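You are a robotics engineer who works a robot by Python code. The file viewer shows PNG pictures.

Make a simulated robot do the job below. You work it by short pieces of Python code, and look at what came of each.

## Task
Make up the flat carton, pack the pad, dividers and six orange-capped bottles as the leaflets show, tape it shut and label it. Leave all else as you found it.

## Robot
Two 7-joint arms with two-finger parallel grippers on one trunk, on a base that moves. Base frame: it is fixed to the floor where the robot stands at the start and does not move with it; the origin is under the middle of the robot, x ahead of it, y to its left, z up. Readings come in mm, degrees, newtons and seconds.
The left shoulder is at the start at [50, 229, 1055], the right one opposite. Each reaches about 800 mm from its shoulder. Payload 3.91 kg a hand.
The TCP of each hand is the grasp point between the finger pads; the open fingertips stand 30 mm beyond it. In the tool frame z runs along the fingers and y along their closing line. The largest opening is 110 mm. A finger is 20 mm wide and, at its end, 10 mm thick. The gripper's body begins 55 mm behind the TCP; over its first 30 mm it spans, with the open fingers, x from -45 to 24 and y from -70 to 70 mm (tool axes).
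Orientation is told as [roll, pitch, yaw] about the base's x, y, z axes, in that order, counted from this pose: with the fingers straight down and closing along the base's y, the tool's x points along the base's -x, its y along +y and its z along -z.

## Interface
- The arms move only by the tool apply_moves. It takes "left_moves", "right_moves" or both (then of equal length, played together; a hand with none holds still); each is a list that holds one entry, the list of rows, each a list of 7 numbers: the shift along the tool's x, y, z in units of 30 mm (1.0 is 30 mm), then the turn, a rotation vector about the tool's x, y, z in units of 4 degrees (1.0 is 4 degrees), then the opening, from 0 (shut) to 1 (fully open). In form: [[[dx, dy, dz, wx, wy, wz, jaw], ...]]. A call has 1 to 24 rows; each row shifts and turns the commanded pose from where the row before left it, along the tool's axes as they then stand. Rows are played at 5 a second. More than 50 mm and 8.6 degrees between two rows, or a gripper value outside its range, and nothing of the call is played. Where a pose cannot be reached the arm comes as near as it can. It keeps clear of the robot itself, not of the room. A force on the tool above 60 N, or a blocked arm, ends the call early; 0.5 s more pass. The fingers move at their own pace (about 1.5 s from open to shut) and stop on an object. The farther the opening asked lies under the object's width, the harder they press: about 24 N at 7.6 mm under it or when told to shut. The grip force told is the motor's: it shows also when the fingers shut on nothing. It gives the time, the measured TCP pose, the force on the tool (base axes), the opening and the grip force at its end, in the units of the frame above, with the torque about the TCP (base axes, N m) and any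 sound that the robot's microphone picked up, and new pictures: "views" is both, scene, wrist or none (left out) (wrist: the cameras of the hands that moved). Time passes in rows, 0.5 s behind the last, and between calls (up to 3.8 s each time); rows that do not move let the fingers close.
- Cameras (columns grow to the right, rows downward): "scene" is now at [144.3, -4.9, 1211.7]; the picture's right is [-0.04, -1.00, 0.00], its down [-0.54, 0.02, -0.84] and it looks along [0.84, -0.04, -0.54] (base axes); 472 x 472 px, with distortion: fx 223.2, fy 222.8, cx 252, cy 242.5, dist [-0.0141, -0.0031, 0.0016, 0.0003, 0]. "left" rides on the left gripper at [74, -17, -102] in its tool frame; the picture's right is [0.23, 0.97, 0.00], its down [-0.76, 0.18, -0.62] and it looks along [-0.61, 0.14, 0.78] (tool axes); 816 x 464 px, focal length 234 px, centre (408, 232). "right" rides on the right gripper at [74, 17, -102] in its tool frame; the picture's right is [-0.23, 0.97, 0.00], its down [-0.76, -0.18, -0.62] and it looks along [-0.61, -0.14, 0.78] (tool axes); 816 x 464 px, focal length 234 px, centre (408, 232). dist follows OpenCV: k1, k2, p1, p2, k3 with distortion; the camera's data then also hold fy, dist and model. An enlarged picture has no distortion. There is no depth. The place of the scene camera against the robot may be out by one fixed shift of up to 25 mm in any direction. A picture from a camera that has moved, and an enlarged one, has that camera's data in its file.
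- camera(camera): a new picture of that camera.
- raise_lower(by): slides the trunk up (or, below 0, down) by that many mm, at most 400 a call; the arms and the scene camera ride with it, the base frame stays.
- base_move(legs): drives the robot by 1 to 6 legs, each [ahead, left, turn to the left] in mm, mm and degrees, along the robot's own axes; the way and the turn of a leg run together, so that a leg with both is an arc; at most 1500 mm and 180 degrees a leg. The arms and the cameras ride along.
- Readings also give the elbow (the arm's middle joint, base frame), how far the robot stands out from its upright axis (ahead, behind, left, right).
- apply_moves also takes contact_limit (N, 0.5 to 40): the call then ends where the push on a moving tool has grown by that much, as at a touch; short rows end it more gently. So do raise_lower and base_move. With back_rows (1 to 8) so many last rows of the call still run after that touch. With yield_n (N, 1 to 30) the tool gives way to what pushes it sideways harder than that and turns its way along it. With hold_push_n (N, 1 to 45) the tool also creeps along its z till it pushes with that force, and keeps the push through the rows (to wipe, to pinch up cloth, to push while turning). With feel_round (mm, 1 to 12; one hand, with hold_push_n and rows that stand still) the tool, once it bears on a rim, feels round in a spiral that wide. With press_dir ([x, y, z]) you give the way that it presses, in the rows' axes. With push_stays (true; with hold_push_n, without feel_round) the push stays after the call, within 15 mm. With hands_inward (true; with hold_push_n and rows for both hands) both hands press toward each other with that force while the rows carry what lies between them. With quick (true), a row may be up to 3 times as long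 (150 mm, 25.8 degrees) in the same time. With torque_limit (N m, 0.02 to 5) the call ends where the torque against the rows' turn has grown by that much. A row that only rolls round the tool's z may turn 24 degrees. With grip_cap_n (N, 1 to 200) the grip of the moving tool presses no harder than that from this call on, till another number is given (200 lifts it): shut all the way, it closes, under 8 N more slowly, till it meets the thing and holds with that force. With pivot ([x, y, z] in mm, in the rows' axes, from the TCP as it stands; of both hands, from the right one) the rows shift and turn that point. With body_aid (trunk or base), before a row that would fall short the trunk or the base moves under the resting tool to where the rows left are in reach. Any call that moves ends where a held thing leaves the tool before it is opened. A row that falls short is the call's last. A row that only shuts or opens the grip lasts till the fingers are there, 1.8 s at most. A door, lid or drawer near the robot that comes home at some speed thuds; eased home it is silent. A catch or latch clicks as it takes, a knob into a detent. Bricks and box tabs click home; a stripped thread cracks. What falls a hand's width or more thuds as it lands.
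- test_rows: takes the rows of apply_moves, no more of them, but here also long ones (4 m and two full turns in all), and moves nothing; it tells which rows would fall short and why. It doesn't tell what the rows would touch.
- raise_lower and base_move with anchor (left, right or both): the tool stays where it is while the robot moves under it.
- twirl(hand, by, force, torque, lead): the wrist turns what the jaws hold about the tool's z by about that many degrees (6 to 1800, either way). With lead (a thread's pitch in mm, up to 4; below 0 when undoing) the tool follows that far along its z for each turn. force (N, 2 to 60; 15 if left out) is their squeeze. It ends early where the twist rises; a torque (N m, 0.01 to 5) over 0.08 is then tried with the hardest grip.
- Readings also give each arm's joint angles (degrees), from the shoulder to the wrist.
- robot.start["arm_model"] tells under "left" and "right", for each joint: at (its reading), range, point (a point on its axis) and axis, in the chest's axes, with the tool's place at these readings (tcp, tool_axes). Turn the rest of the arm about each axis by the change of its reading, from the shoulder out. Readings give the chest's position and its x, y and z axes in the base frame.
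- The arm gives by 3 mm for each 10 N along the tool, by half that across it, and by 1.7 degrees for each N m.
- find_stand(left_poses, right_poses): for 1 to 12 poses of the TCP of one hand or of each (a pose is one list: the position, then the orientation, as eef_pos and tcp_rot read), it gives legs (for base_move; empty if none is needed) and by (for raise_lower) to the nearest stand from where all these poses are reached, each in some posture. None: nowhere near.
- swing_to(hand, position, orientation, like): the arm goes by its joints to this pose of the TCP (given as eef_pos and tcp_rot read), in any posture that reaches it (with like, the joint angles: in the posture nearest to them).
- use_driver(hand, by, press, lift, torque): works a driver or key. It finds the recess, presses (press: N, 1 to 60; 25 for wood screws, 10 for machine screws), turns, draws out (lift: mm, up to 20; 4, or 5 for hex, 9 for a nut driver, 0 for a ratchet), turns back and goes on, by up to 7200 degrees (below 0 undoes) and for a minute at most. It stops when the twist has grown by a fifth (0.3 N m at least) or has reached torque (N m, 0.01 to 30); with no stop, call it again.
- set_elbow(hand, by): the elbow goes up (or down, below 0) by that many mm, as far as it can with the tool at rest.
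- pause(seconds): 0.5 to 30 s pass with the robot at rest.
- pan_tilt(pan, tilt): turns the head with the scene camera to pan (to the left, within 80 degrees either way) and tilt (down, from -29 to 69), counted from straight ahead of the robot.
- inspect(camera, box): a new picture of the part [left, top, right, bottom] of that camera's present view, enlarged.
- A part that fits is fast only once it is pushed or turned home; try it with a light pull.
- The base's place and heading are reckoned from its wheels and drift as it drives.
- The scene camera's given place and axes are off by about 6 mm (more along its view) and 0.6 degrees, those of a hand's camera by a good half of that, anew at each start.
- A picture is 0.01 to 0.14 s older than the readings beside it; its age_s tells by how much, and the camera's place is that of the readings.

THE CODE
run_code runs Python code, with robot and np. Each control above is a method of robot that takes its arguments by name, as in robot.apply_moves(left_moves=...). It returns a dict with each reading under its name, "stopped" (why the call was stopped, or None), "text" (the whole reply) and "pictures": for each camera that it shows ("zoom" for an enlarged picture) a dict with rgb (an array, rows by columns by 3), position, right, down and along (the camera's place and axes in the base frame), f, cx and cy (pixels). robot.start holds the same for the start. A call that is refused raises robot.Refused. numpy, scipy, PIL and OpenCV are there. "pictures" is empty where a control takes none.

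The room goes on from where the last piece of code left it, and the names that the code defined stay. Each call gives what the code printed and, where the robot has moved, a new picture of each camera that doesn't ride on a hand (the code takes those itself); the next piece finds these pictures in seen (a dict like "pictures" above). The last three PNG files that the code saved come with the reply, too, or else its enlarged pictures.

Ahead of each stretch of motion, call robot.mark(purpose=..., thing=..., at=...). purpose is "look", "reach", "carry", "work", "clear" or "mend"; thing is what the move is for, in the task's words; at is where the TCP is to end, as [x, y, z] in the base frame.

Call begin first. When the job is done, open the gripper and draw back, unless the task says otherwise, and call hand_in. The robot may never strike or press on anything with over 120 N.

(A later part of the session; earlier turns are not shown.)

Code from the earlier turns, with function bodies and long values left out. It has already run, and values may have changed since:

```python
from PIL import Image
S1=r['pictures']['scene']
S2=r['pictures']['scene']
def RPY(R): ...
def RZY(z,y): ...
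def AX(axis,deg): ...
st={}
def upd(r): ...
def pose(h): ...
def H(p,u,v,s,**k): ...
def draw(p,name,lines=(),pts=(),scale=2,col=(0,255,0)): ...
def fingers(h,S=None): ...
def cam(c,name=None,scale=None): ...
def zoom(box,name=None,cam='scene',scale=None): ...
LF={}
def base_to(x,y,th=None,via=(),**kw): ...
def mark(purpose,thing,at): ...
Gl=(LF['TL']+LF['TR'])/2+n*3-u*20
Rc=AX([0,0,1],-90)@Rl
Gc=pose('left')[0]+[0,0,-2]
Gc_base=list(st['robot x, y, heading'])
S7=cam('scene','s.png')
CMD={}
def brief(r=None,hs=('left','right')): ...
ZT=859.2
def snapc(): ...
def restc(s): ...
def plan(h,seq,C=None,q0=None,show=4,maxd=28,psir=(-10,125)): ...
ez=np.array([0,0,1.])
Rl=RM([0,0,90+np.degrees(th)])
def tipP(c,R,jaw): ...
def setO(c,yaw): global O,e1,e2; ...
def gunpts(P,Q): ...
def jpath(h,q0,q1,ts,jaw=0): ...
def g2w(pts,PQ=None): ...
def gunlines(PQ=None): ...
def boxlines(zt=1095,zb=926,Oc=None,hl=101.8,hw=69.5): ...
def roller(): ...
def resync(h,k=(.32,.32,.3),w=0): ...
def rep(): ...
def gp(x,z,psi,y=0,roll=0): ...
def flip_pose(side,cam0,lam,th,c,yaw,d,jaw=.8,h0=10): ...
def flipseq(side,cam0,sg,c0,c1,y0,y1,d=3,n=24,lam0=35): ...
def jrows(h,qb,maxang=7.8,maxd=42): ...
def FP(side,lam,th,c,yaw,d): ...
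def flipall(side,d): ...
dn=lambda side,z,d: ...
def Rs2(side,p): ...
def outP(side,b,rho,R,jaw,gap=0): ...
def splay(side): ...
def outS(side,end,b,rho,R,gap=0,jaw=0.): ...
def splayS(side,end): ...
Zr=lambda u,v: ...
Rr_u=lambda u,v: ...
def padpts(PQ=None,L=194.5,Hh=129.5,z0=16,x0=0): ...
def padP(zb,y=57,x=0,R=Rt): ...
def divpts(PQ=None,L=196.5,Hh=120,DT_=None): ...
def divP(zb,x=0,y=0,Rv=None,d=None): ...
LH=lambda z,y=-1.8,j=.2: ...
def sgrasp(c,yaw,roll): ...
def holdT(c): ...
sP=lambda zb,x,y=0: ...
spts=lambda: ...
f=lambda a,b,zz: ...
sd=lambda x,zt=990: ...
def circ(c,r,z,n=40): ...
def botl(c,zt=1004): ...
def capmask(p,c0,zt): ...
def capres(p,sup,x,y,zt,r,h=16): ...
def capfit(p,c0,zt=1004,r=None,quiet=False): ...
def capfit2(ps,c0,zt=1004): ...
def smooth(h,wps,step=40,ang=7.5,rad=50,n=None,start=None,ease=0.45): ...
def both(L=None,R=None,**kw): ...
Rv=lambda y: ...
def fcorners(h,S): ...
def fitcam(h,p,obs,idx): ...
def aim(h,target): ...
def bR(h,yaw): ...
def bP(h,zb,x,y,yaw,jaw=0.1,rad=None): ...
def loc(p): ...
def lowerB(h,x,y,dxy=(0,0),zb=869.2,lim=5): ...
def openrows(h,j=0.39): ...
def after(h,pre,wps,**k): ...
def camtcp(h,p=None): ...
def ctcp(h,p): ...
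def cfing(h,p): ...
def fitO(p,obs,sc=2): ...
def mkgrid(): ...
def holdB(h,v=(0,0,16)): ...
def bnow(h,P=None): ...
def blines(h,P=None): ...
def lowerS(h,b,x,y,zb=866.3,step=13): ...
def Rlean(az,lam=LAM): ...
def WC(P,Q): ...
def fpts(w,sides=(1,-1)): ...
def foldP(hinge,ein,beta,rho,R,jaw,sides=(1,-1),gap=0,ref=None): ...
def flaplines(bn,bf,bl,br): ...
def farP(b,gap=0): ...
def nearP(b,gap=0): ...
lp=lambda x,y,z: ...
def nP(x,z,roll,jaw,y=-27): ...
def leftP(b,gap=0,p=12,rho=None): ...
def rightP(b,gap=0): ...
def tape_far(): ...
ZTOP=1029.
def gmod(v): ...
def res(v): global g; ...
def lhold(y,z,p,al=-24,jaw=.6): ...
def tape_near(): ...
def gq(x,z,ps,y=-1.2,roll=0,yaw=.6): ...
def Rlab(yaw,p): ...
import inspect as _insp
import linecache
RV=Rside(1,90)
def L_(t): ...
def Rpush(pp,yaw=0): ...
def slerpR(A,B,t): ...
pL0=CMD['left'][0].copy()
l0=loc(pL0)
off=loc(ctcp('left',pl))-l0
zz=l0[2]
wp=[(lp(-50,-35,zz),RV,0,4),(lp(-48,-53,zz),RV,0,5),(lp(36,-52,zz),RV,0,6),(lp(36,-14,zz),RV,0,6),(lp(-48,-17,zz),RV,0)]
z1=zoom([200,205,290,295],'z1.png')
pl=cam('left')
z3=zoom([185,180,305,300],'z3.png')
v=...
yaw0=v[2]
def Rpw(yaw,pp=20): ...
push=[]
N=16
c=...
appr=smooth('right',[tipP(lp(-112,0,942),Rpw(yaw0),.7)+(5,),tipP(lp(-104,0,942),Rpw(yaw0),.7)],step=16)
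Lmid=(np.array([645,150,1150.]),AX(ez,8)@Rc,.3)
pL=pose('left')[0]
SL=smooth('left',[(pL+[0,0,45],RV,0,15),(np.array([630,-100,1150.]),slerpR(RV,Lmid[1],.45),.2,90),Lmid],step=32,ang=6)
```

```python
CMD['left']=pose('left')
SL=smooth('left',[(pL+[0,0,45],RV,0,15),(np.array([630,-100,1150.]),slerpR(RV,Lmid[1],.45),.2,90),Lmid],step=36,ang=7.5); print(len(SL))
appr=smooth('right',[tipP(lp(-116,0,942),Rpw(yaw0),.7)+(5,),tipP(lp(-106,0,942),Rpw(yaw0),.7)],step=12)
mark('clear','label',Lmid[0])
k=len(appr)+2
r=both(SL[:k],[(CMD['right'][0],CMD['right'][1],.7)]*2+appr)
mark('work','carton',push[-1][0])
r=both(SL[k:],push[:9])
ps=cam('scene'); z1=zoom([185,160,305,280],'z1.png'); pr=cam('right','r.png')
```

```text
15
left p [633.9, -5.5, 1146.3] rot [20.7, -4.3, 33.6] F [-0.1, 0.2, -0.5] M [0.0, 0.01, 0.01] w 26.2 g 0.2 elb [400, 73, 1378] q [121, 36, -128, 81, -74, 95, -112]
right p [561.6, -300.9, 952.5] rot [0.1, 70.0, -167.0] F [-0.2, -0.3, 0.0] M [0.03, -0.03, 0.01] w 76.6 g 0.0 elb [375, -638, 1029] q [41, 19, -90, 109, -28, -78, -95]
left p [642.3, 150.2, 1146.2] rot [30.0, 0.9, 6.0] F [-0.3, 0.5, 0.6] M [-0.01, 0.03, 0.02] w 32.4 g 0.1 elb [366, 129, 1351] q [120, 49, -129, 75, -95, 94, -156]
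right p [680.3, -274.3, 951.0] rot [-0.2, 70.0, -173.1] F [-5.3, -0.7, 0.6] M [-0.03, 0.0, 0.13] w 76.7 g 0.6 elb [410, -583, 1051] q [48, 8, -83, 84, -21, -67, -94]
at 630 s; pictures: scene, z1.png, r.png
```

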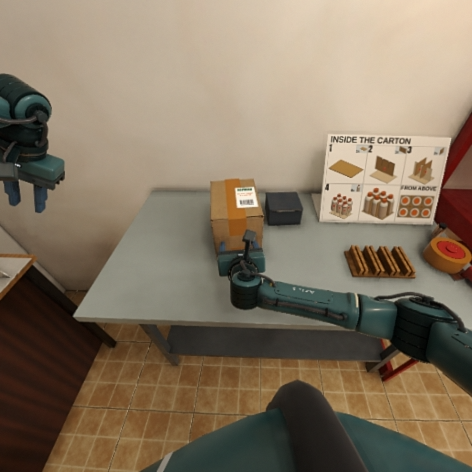

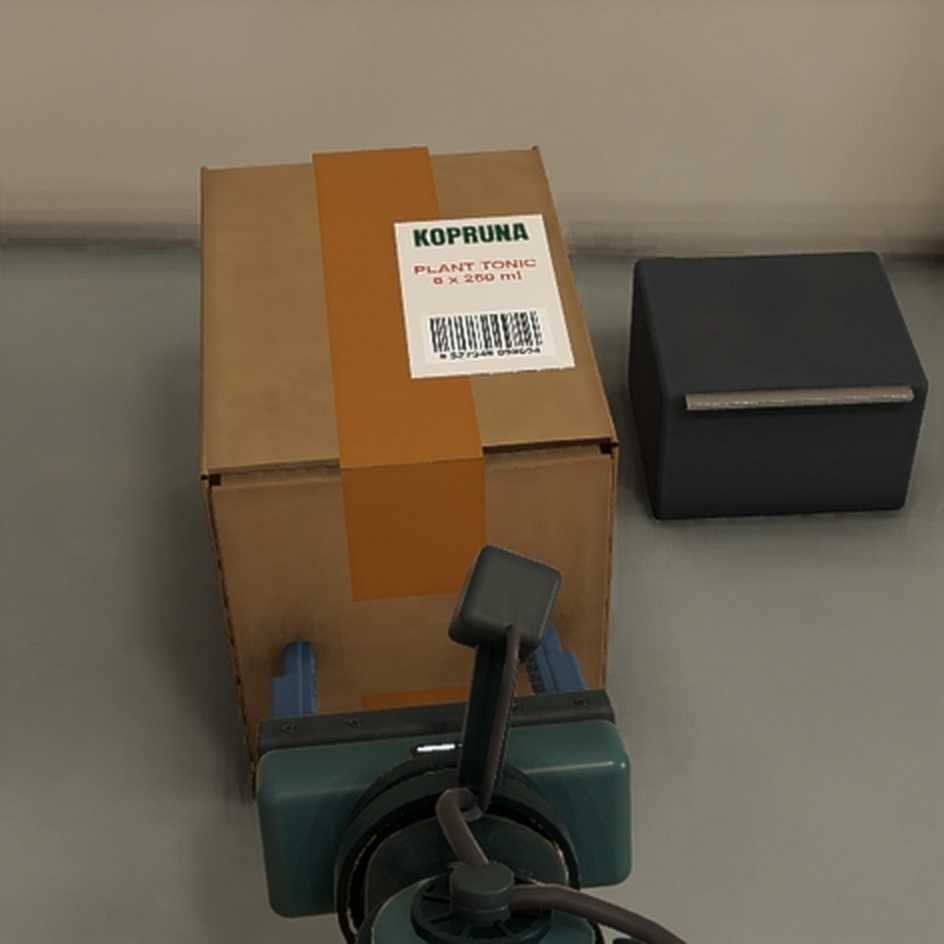

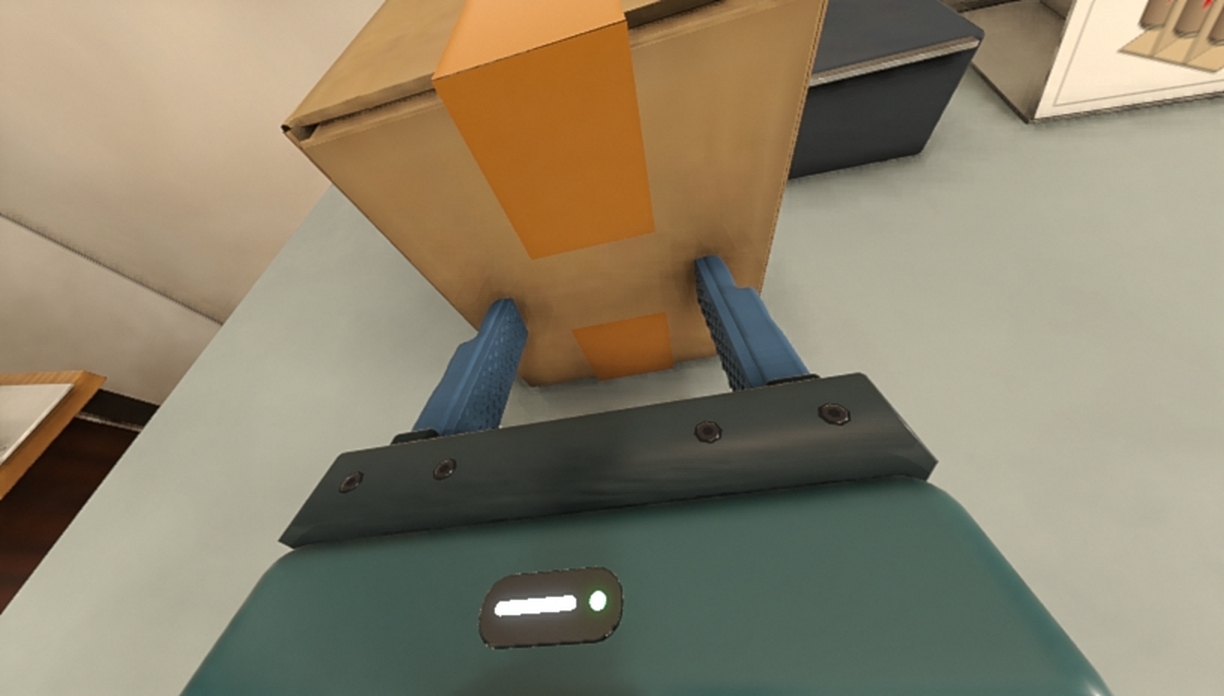

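```python
endp=push[-1]
Rst=Rpw(25,45)
wR=[(endp[0]+[-70,-5,10],Rpw(2),.7,40),(np.array([520,-540,1100.]),Rst,.7)]
SRr=smooth('right',wR,start=endp[:2],step=38,ang=7.5)
m,path=plan('right',push[9:]+SRr,q0=st['right_joint angles'],show=4)
if m>10:
    r=both(None,push[9:]+[push[-1]])
    mark('clear','carton',wR[-1][0])
    r=both(None,SRr)
    ps=cam('scene','s.png'); z1=zoom([195,150,305,260],'z1.png')
```

```text
0 [ 697. -274.  952.] q [ 50   7 -83  80 -20 -66 -93] m 29 elb [ 415. -572. 1058.] wr [ 519. -293. 1017.]
4 [ 750. -269.  952.] q [ 60   1 -91  64 -12 -61 -85] m 23 elb [ 443. -539. 1098.] wr [ 572. -279. 1017.]
8 [ 731. -271.  959.] q [ 60   2 -92  70 -11 -67 -85] m 25 elb [ 444. -548. 1098.] wr [ 553. -278. 1025.]
12 [ 640. -367. 1011.] q [ 62  29 -88 112   2 -75 -98] m 31 elb [ 423. -690. 1122.] wr [ 476. -395. 1103.]
16 [ 564. -477. 1068.] q [  64   59  -78  137   28  -67 -115] m 6 elb [ 335. -812. 1181.] wr [ 424. -525. 1188.]
19 [ 520. -540. 1100.] q [  65   79  -69  144   53  -58 -132] m 0 elb [ 248. -857. 1229.] wr [ 398. -597. 1234.]
min margin 0
at 630 s; pictures: none, as the robot has not moved
```

```python
best=None
for P in [(600,-670,1130),(640,-680,1100),(600,-680,1060),(650,-690,1060)]:
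  for yw,pp in [(0,45),(15,45),(0,60),(15,30),(0,30)]:
    wR=[(endp[0]+[-70,-5,10],Rpw(2),.7,40),(np.array(P,float),Rpw(yw,pp),.7)]
    SRr=smooth('right',wR,start=endp[:2],step=38,ang=7.5)
    m,path=plan('right',push[9:]+SRr,q0=st['right_joint angles'],show=0)
    print(P,yw,pp,round(m),np.round(path[-1][0]).astype(int),round(path[-1][1]),np.round(path[-1][2]))
```

```text
(600, -670, 1130) 0 45 16 [  72   83  -69  126   57  -62 -129] 18 [ 234. -861. 1243.]
(600, -670, 1130) 15 45 18 [  74   86  -72  122   72  -51 -153] 19 [ 216. -864. 1250.]
(600, -670, 1130) 0 60 19 [  66   74  -55  117   70  -81 -139] 27 [ 274. -849. 1223.]
(600, -670, 1130) 15 30 15 [  11   97  -21  127   47  -26 -130] 17 [ 189. -865. 1286.]
(600, -670, 1130) 0 30 12 [  47   87  -53  132   33  -50 -114] 12 [ 207. -865. 1242.]
(640, -680, 1100) 0 45 19 [  67   77  -68  117   54  -58 -132] 27 [ 260. -854. 1226.]
(640, -680, 1100) 15 45 19 [ 105   80 -110  113   72  -42 -153] 19 [ 248. -858. 1266.]
(640, -680, 1100) 0 60 19 [  82   71  -78  108   70  -71 -141] 31 [ 293. -843. 1241.]
(640, -680, 1100) 15 30 19 [  48   85  -58  117   51  -28 -143] 27 [ 218. -863. 1231.]
(640, -680, 1100) 0 30 19 [  57   81  -66  122   29  -46 -115] 22 [ 236. -859. 1224.]
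(600, -680, 1060) 0 45 19 [  78   83  -90  124   45  -51 -122] 20 [ 231. -862. 1243.]
(600, -680, 1060) 15 45 19 [  84   86  -96  120   62  -39 -149] 23 [ 215. -864. 1248.]
(600, -680, 1060) 0 60 19 [  63   77  -65  117   64  -68 -137] 27 [ 259. -853. 1221.]
(600, -680, 1060) 15 30 19 [  60   90  -81  122   28  -22 -122] 22 [ 194. -866. 1248.]
(600, -680, 1060) 0 30 16 [  73   86  -94  128   13  -42 -100] 16 [ 214. -864. 1241.]
(650, -690, 1060) 0 45 19 [  55   75  -62  113   49  -54 -133] 31 [ 262. -851. 1207.]
(650, -690, 1060) 15 45 19 [ 100   78 -112  109   69  -35 -153] 19 [ 258. -856. 1261.]
(650, -690, 1060) 0 60 19 [  81   71  -85  105   68  -63 -141] 31 [ 296. -842. 1237.]
(650, -690, 1060) 15 30 19 [  83   83 -101  112   38  -20 -130] 32 [ 234. -861. 1243.]
(650, -690, 1060) 0 30 19 [  61   80  -78  117   21  -40 -108] 27 [ 244. -857. 1221.]
at 630 s; pictures: none, as the robot has not moved
```

```python
wR=[(endp[0]+[-70,-5,10],Rpw(2),.7,40),(np.array([630,-680,1110.]),Rpw(0,55),.7)]
SRr=smooth('right',wR,start=endp[:2],step=38,ang=7.5)
mark('work','carton',push[-1][0])
r=both(None,push[9:])
mark('clear','carton',wR[-1][0])
r=both(None,SRr)
ps=cam('scene','s.png'); z1=zoom([195,150,305,260],'z1.png')
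```

```text
right p [773.3, -263.1, 951.3] rot [-0.4, 70.1, -178.1] F [-3.4, 1.5, -0.8] M [-0.03, -0.02, 0.16] w 76.7 g 0.5 elb [427, -514, 1083] q [55, -4, -79, 54, -19, -55, -91]
right p [628.2, -679.0, 1110.6] rot [-0.2, 35.3, -180.1] F [-0.6, 0.1, -0.2] M [-0.04, 0.0, 0.03] w 76.1 g 0.0 elb [274, -848, 1215] q [62, 73, -56, 114, 64, -72, -140]
at 635 s; pictures: scene, s.png, z1.png
```

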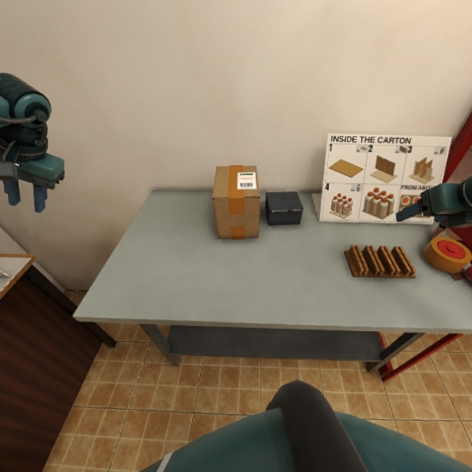

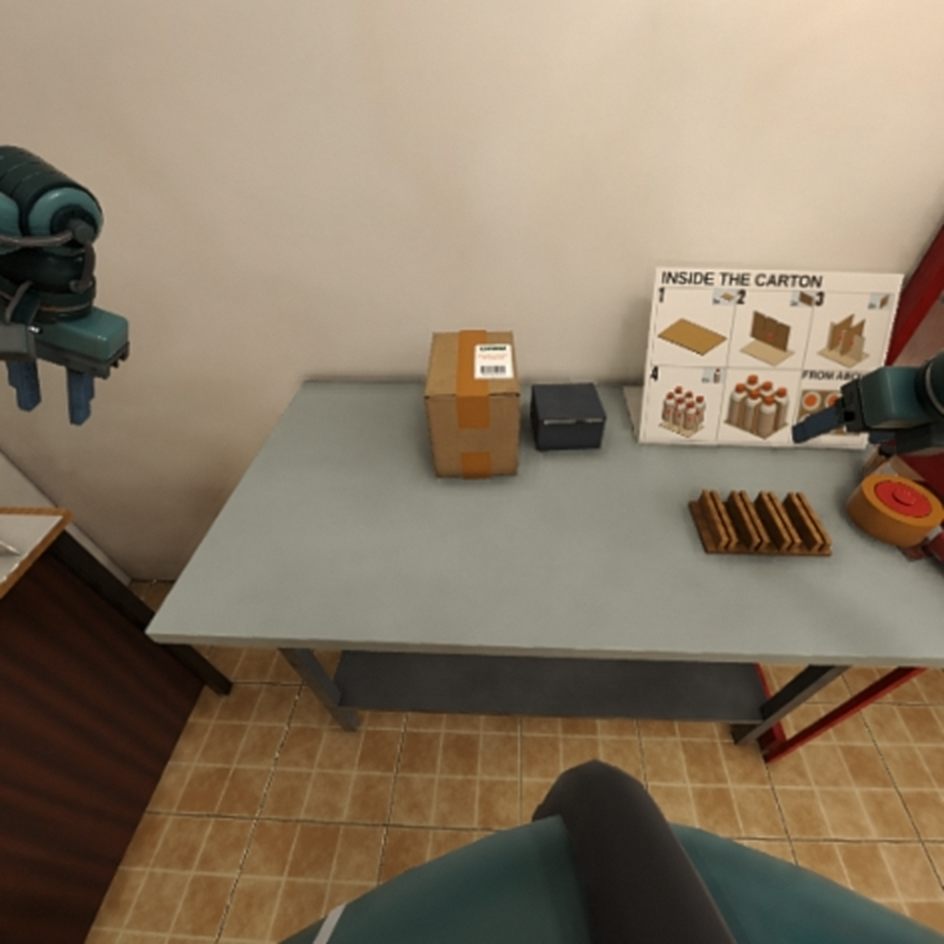

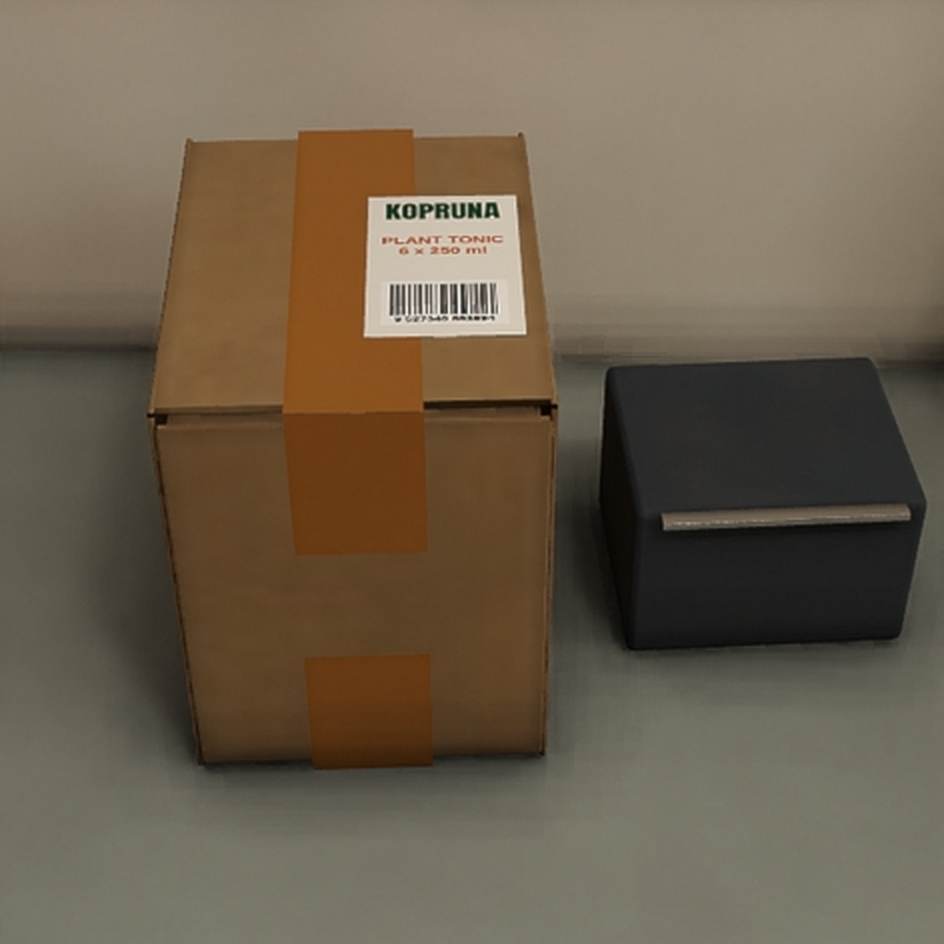

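```python
v=fitO(z1,[((150,415),(-99,68.5,1028)),((556,406),(-99,-68.5,1028)),((189,141),(99,68.5,1028)),((522,135),(99,-68.5,1028)),((200,764),(-99,68.5,ZT)),((544,754),(-99,-68.5,ZT))]); setO(v[:2],v[2])
PNOW=ps
Image.fromarray(S2['rgb']).resize((944,944),Image.LANCZOS).save('a.png')
Image.fromarray(S1['rgb']).resize((944,944),Image.LANCZOS).save('b.png')
Image.fromarray(S7['rgb']).resize((944,944),Image.LANCZOS).save('c.png')
for k in ['S0','S1','S2','S3','S4','S5','S6','S7']: print(k,np.round(globals()[k]['position']),globals()[k].get('head'))
```

```text
fit [ 905.44 -259.3     2.21] [ 0.7  0.4  1.1  0.8  2.   0.1  2.4 -0.1 -3.  -1.3 -3.1  0.3]
S0 [ 144.   -5. 1212.] 0
S1 [ 136.   -0. 1395.] 0
S2 [ 135. -393. 1395.] 0
S3 [  48. -509. 1418.] 0
S4 [ 315. -394. 1379.] 0
S5 [ 393. -257. 1378.] 0.3
S6 [ 149.   36. 1387.] -0.3
S7 [ 149.   36. 1387.] -0.3
at 635 s; pictures: a.png, b.png, c.png
```

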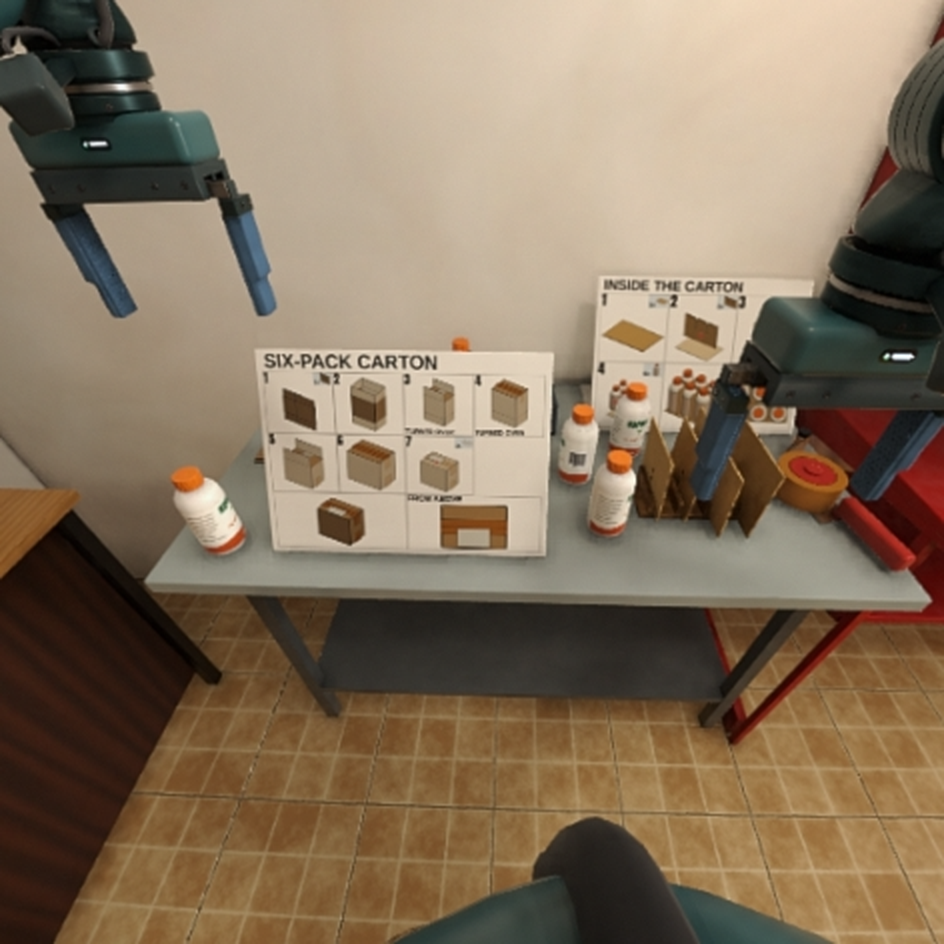

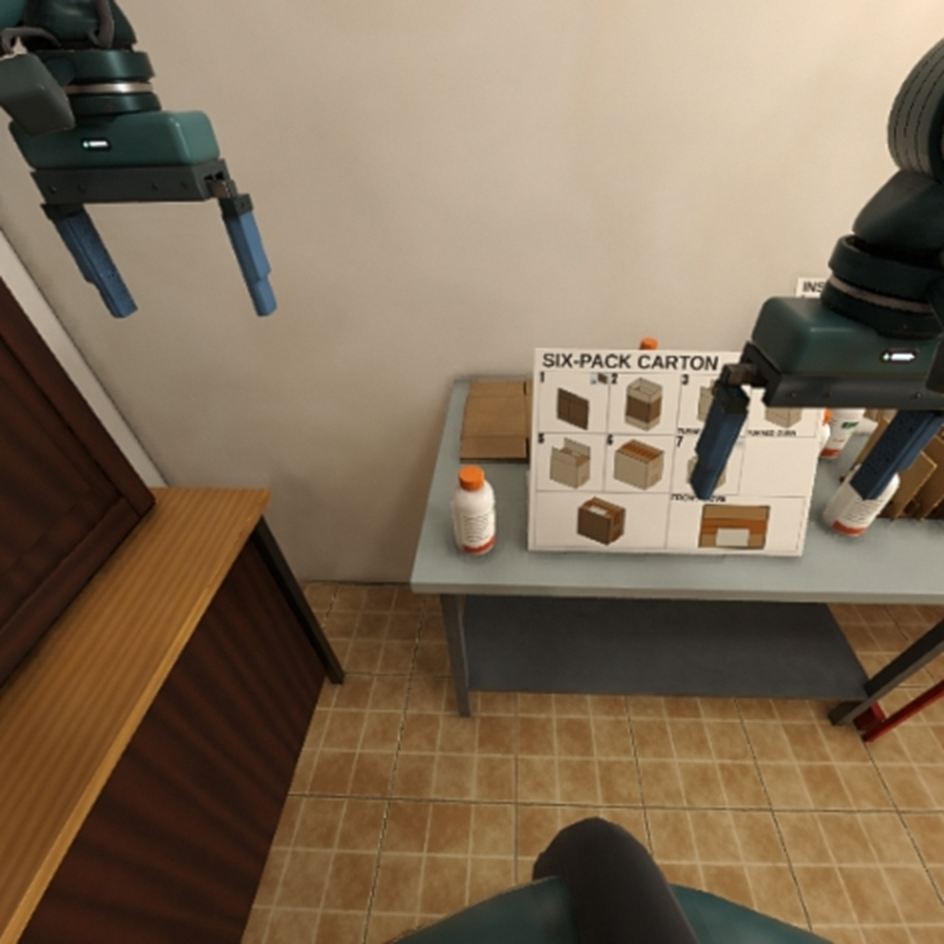

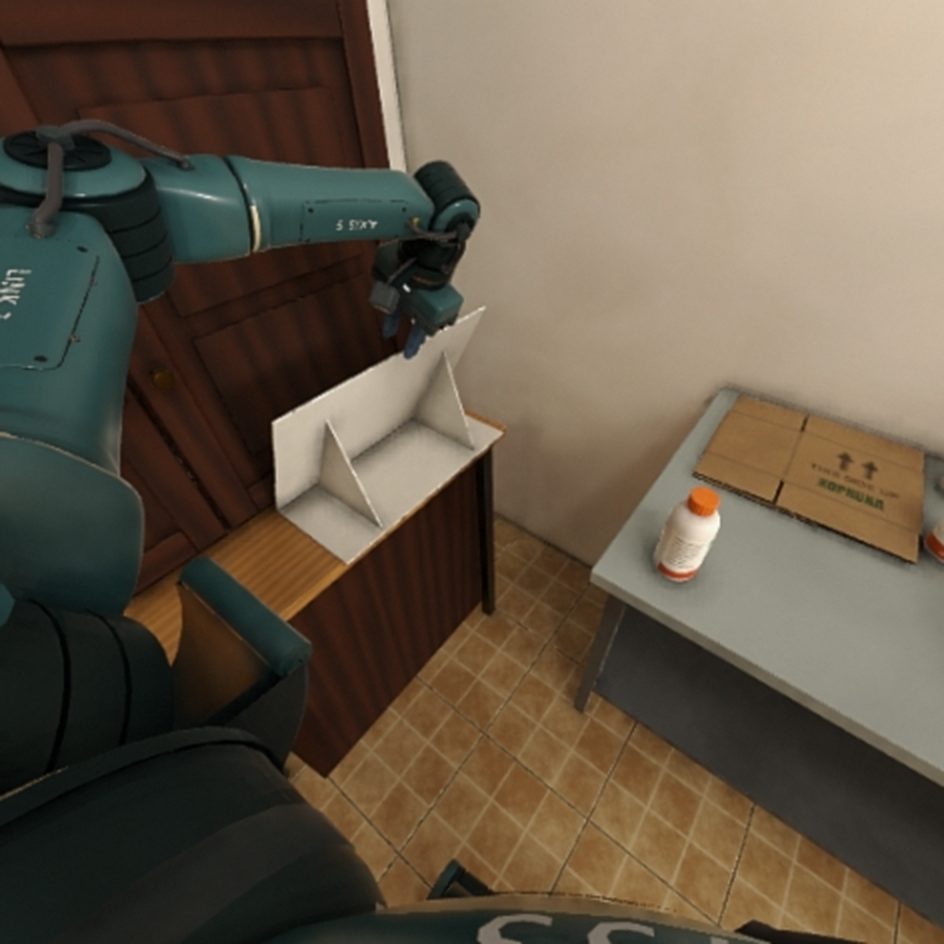

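```python
def cmp(a,ua,b,ub,z): 
    A=H(a,*ua,2,z=z); B=H(b,*ub,2,z=z); print(np.round(A),np.round(B),np.round(B-A,1))
cmp(S2,(146,583),PNOW,(146,631),ZT)
cmp(S1,(411,583),PNOW,(146,631),ZT)
cmp(S1,(455,378),PNOW,(305,381),ZT)
cmp(S2,(599,277),PNOW,(657,268),1123.5)
cmp(S2,(812,281),PNOW,(904,275),1123.5)
cmp(S2,(794,436),PNOW,(866,450),ZT+4)
cmp(S2,(640,517),PNOW,(706,554),ZT)
cmp(S1,(268,490),PNOW,(69,509),797)
cmp(S7,(504,430),PNOW,(69,509),797)
draw(PNOW,'s.png',[[LF['TL'],LF['TR'],LF['BR'],LF['BL'],LF['TL']],[LF['BL'],[773,-27,ZT],[756,-446,ZT],LF['BR']]]+boxlines(ZTOP,ZT),[Gl],2)
```

```text
[525. 151. 859.] [528. 153. 859.] [2.4 2.5 0. ]
[525. 153. 859.] [528. 153. 859.] [ 3.2 -0.3  0. ]
[1129.  136.  859.] [1116.  130.  859.] [-13.3  -5.9   0. ]
[1040. -562. 1124.] [1040. -565. 1124.] [-0.1 -3.   0. ]
[1025. -971. 1124.] [1022. -977. 1124.] [-2.6 -6.   0. ]
[ 877. -975.  863.] [ 876. -975.  863.] [-1.2  0.1  0. ]
[ 654. -605.  859.] [ 647. -605.  859.] [-6.7 -0.1  0. ]
[793. 489. 797.] [794. 484. 797.] [ 1.6 -5.1  0. ]
[777. 488. 797.] [794. 484. 797.] [17.  -4.3  0. ]
at 635 s; pictures: s.png
```

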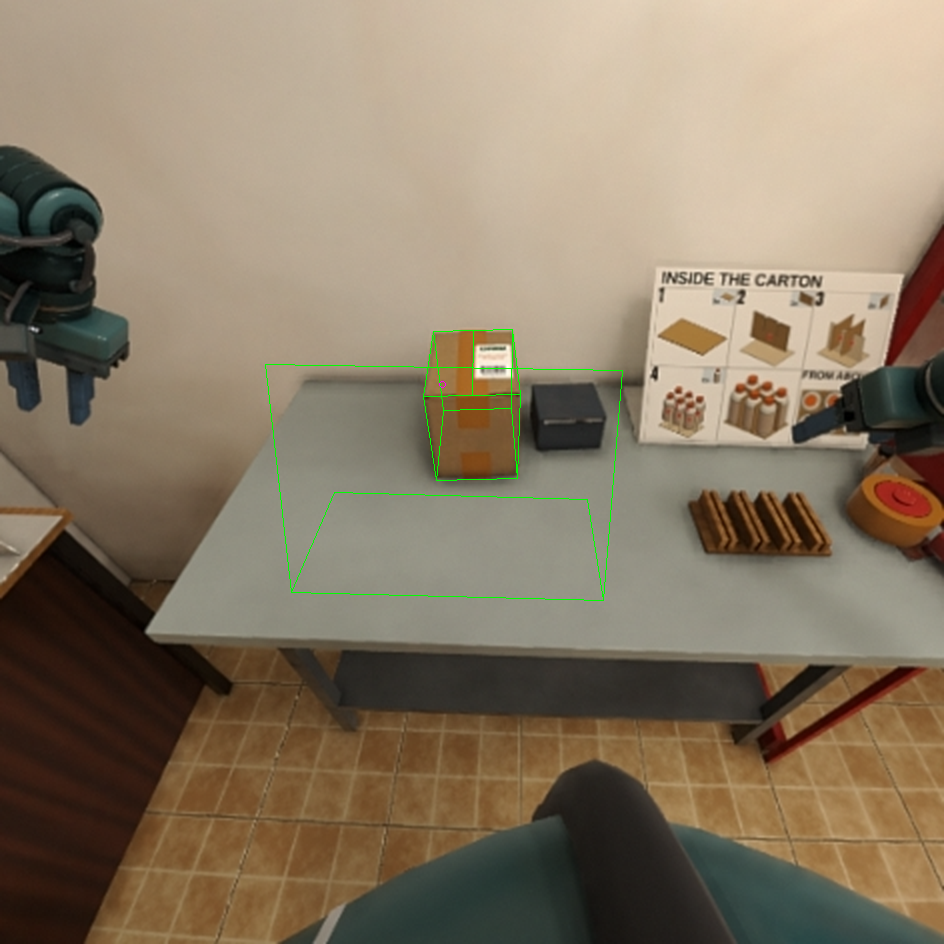

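```python
mark('reach','leaflet',Gc)
sc=snapc(); r=base_to(35,-23,0); restc(sc)
r=upd(robot.pan_tilt(pan=35,tilt=45))
ps=cam('scene'); pl=cam('left')
Rl0=AX(ez,90)@Rc
def leafl(Gp,R):
    A=R@Rl0.T; f=lambda P:A@(np.array(P,float)-Gl)+Gp
    return [[f(LF[k]) for k in('TL','TR','BR','BL','TL')],[f(LF['BL']),f([773,-27,ZT+3]),f([756,-446,ZT+3]),f(LF['BR'])]]
draw(ps,'s.png',leafl(Gc,Rc)+fingers('left'),[Gc],2); draw(pl,'l.png',leafl(Gc,Rc),[Gc],1.5)
```

```text
left p [552.2, 461.5, 1146.9] rot [30.0, 1.0, 5.7] F [0.1, -0.2, -0.8] M [0.02, -0.02, 0.02] w 32.4 g 0.0 elb [279, 438, 1351] q [120, 49, -129, 75, -94, 94, -156]
right p [537.4, -367.3, 1111.0] rot [0.0, 34.8, 179.9] F [0.8, 0.7, 0.4] M [0.02, 0.03, 0.02] w 76.1 g 0.1 elb [185, -535, 1214] q [63, 73, -56, 114, 64, -73, -140]
base [32.4, -12.3, -0.2] chest [32.4, -14.1, 1254.0]
at 640 s; pictures: scene, s.png, l.png
```

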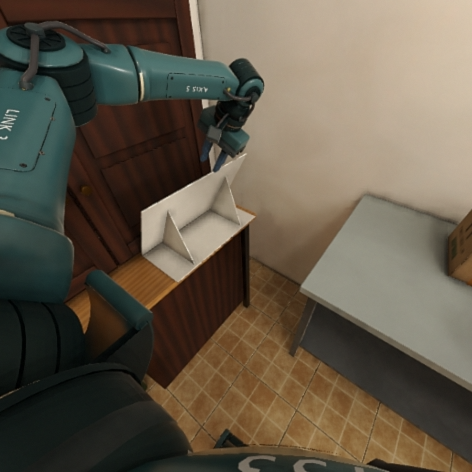

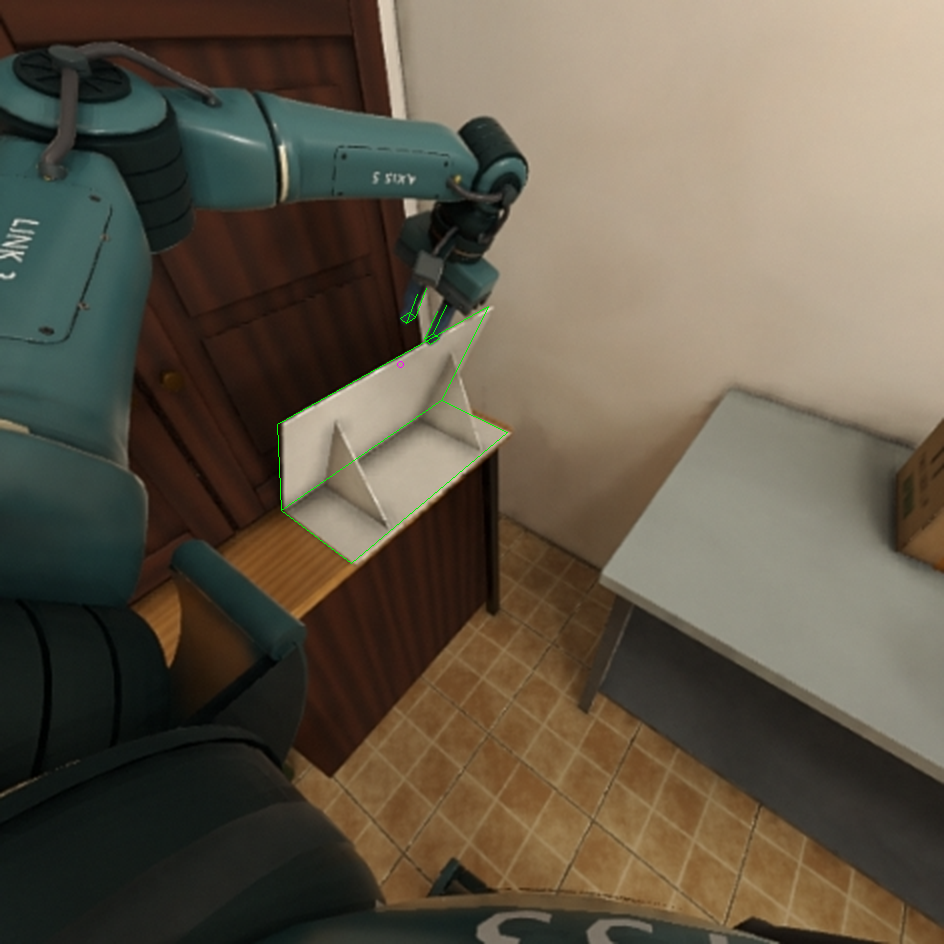

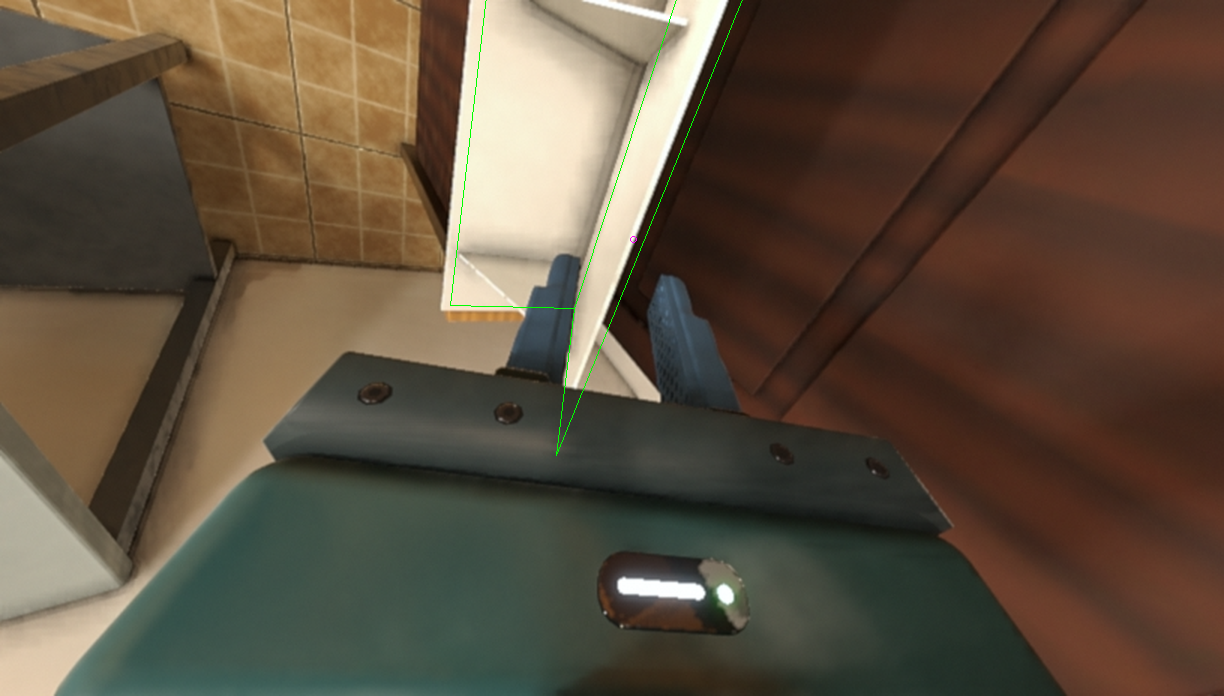

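```python
LL=leafl(Gc,Rc); print(np.round(LL[0]),np.round(LL[1]))
zt=LL[0][0][2]-0.7
pts=[H(pl,u,v,1.5,z=zt) for u,v in [(722,2),(683,105),(634,235),(578,380)]]; print(np.round(pts,1))
print([np.round(H(pl,u,v,1.5,z=800),1) for u,v in [(442,309),(469,2)]])
print([np.round(H(ps,u,v,2,z=zt),1) for u,v in [(281,425),(492,307)]])
mid=Gc-Rc[:,2]*20; print('model top mid',mid)
print(ctcp('left',pl),pose('left')[0],CMD['left'][0])
```

```text
[[ 769.  526. 1060.]
 [ 350.  541. 1060.]
 [ 356.  688.  800.]
 [ 776.  675.  800.]
 [ 769.  526. 1060.]] [[776. 675. 800.]
 [769. 483. 799.]
 [350. 500. 799.]
 [356. 688. 800.]]
[[ 442.5  527.4 1059.4]
 [ 482.3  526.3 1059.4]
 [ 551.   524.7 1059.4]
 [ 670.6  520.4 1059.4]]
[array([773. , 473.4, 800. ]), array([462.4, 482.2, 800. ])]
[array([ 352.6,  537.6, 1059.4]), array([ 773.3,  521.9, 1059.4])]
model top mid [ 559.7   530.8  1058.58]
[ 554.26  458.67 1146.45] [ 552.6  462.9 1146.4] [ 555.2   461.68 1149.73]
at 640 s; pictures: none, as the robot has not moved
```

```python
Gc2=Gc+[2.5,-5,0]
CMD['left']=((ctcp('left',pl)+pose('left')[0])/2,pose('left')[1])
SL=smooth('left',[(Gc2-Rc[:,2]*70,Rc,.3,20),(Gc2,Rc,.3)],step=24,ang=4)
m,path=plan('left',SL,q0=st['left_joint angles'],show=2); both(SL,None,test=True)
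carry=[(Gc2+[0,-6,32],Rc,0,20),(np.array([560,490,1095.]),Rc,0,30),(np.array([522,375,1128.]),AX(ez,-68)@Rl0,0,80),(np.array([489,175,1141.]),AX(ez,-22)@Rl0,0,80),(np.array([480,10,1141.]),Rl0,0)]
SC=smooth('left',carry,start=(Gc2,Rc),step=30,ang=6); print(len(SC))
m2,path=plan('left',SC,q0=path[-1][0],show=4)
```

```text
0 [ 555.  468. 1139.] q [ 119   50 -129   74  -95   92 -157] m 14 elb [ 274.  441. 1346.] wr [ 564.  374. 1303.]
2 [ 560.  496. 1107.] q [ 119   51 -136   74  -95   82 -163] m 9 elb [ 270.  446. 1342.] wr [ 559.  402. 1272.]
4 [ 562.  521. 1067.] q [ 116   51 -140   70  -94   75 -165] m 7 elb [ 274.  447. 1329.] wr [ 558.  427. 1232.]
6 [ 563.  536. 1041.] q [ 111   51 -138   67  -96   72 -166] m 6 elb [ 278.  449. 1312.] wr [ 559.  442. 1206.]
min margin 6 
every row is in reach
21
0 [ 563.  533. 1054.] q [ 113   51 -139   68  -95   73 -166] m 5 elb [ 276.  448. 1320.] wr [ 559.  439. 1219.]
4 [ 544.  442. 1109.] q [ 116   50 -127   80  -96   93 -148] m 20 elb [ 276.  443. 1334.] wr [ 555.  348. 1274.]
8 [ 515.  331. 1130.] q [ 121   38 -131   83  -76  100 -116] m 14 elb [ 308.  392. 1372.] wr [ 562.  250. 1295.]
12 [ 498.  226. 1138.] q [ 118   27 -126   79  -59  104  -86] m 10 elb [ 338.  343. 1374.] wr [ 574.  170. 1303.]
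16 [ 485.  108. 1141.] q [ 113   17 -118   73  -47  103  -57] m 12 elb [ 364.  289. 1361.] wr [ 576.   83. 1306.]
20 [ 480.   10. 1141.] q [ 109    6 -113   65  -41  100  -40] m 15 elb [ 378.  231. 1346.] wr [ 574.    6. 1306.]
min margin 6
at 640 s; pictures: scene
```

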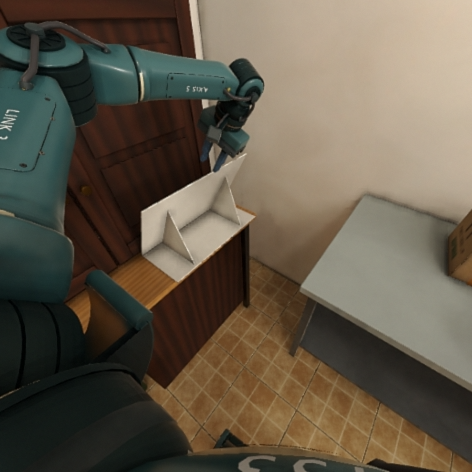

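```python
mark('reach','leaflet',Gc2)
r=both(SL,None)
pl=cam('left'); draw(pl,'l.png',leafl(Gc2,Rc),[Gc2],1.5)
z2=zoom([320,110,520,290],'z2.png',cam='left'); print(ctcp('left',pl))
```

```text
left p [561.5, 537.5, 1041.9] rot [29.7, 0.2, -2.0] F [0.8, -0.2, -0.2] M [0.0, -0.01, -0.01] w 32.4 g 0.0 elb [271, 462, 1290] q [104, 55, -125, 68, -103, 77, -167]
[ 563.06  535.71 1042.43]
at 642 s; pictures: scene, l.png, z2.png
```

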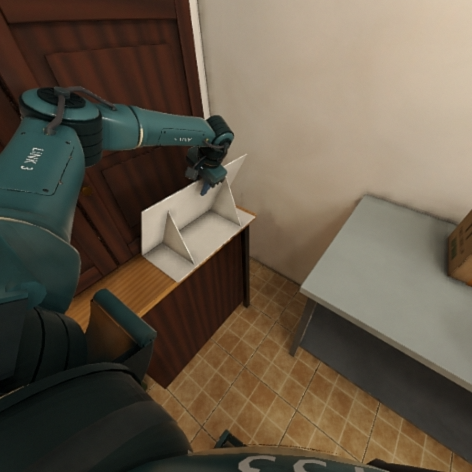

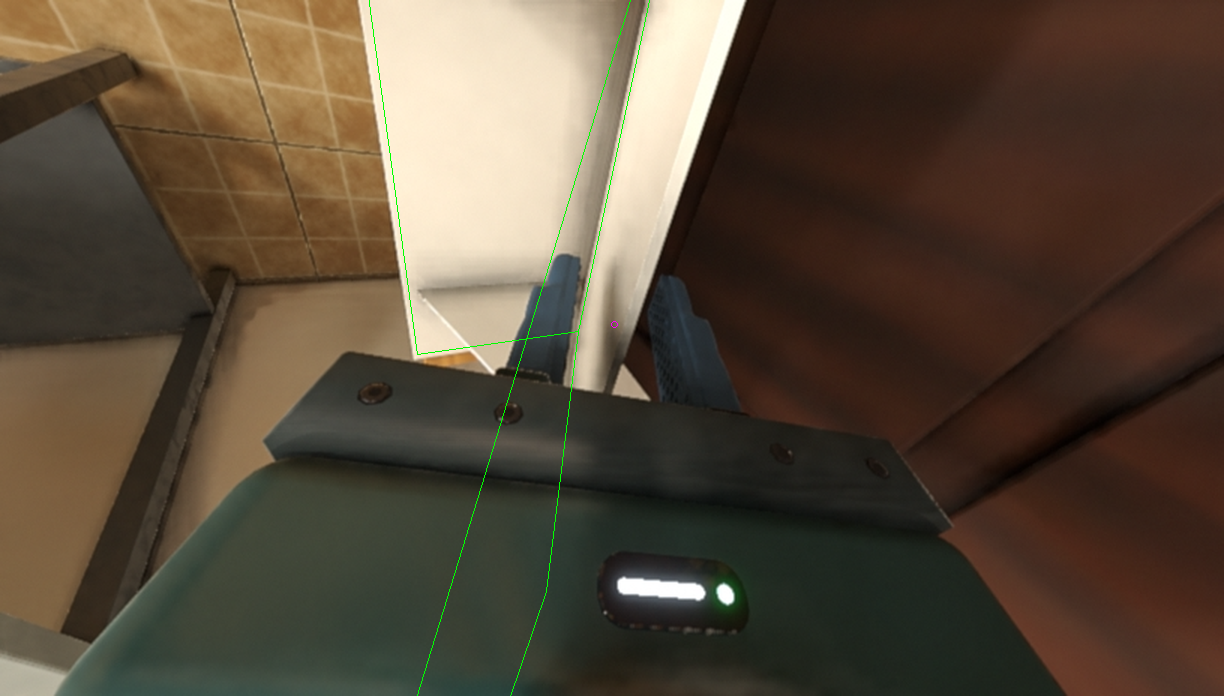

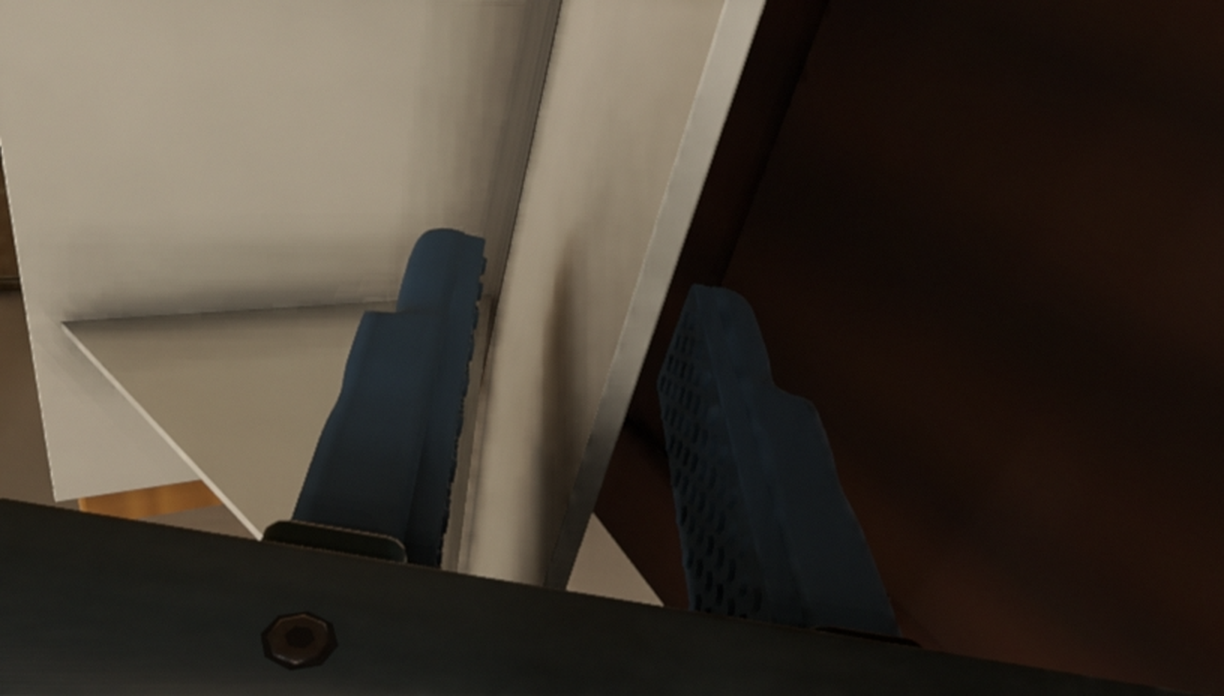

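```python
pc=ctcp('left',pl); Rn=pose('left')[1]
for u,v in [(742,4),(655,305),(560,580)]:
    print(np.round(Rn.T@(H(z2,u,v,1.5,z=1059.4)-pc),1))
r=both([(Gc2,Rc,0)],None)
mark('carry','leaflet',Gl)
r=both(smooth('left',[(Gc2+[0,-4,28],Rc,0)],step=9),None)
ps=cam('scene'); draw(ps,'s.png',leafl(pose('left')[0],Rc),[],2)
```

```text
[ 56.9  -0.2 -19.4]
[ 28.6   1.  -18.8]
[-11.8   0.5 -19.3]
left p [561.7, 537.3, 1041.4] rot [29.8, 0.1, -2.0] F [-0.4, -1.0, 0.1] M [0.04, -0.04, 0.06] w 3.0 g 23.6 elb [269, 462, 1291] q [105, 55, -125, 68, -104, 78, -166]
left p [561.7, 534.0, 1069.8] rot [29.5, -0.1, -2.0] F [0.0, -0.1, -3.2] M [-0.11, 0.01, 0.01] w 3.0 g 23.5 elb [266, 463, 1300] q [108, 56, -124, 69, -103, 81, -168]
at 644 s; pictures: scene, s.png
```

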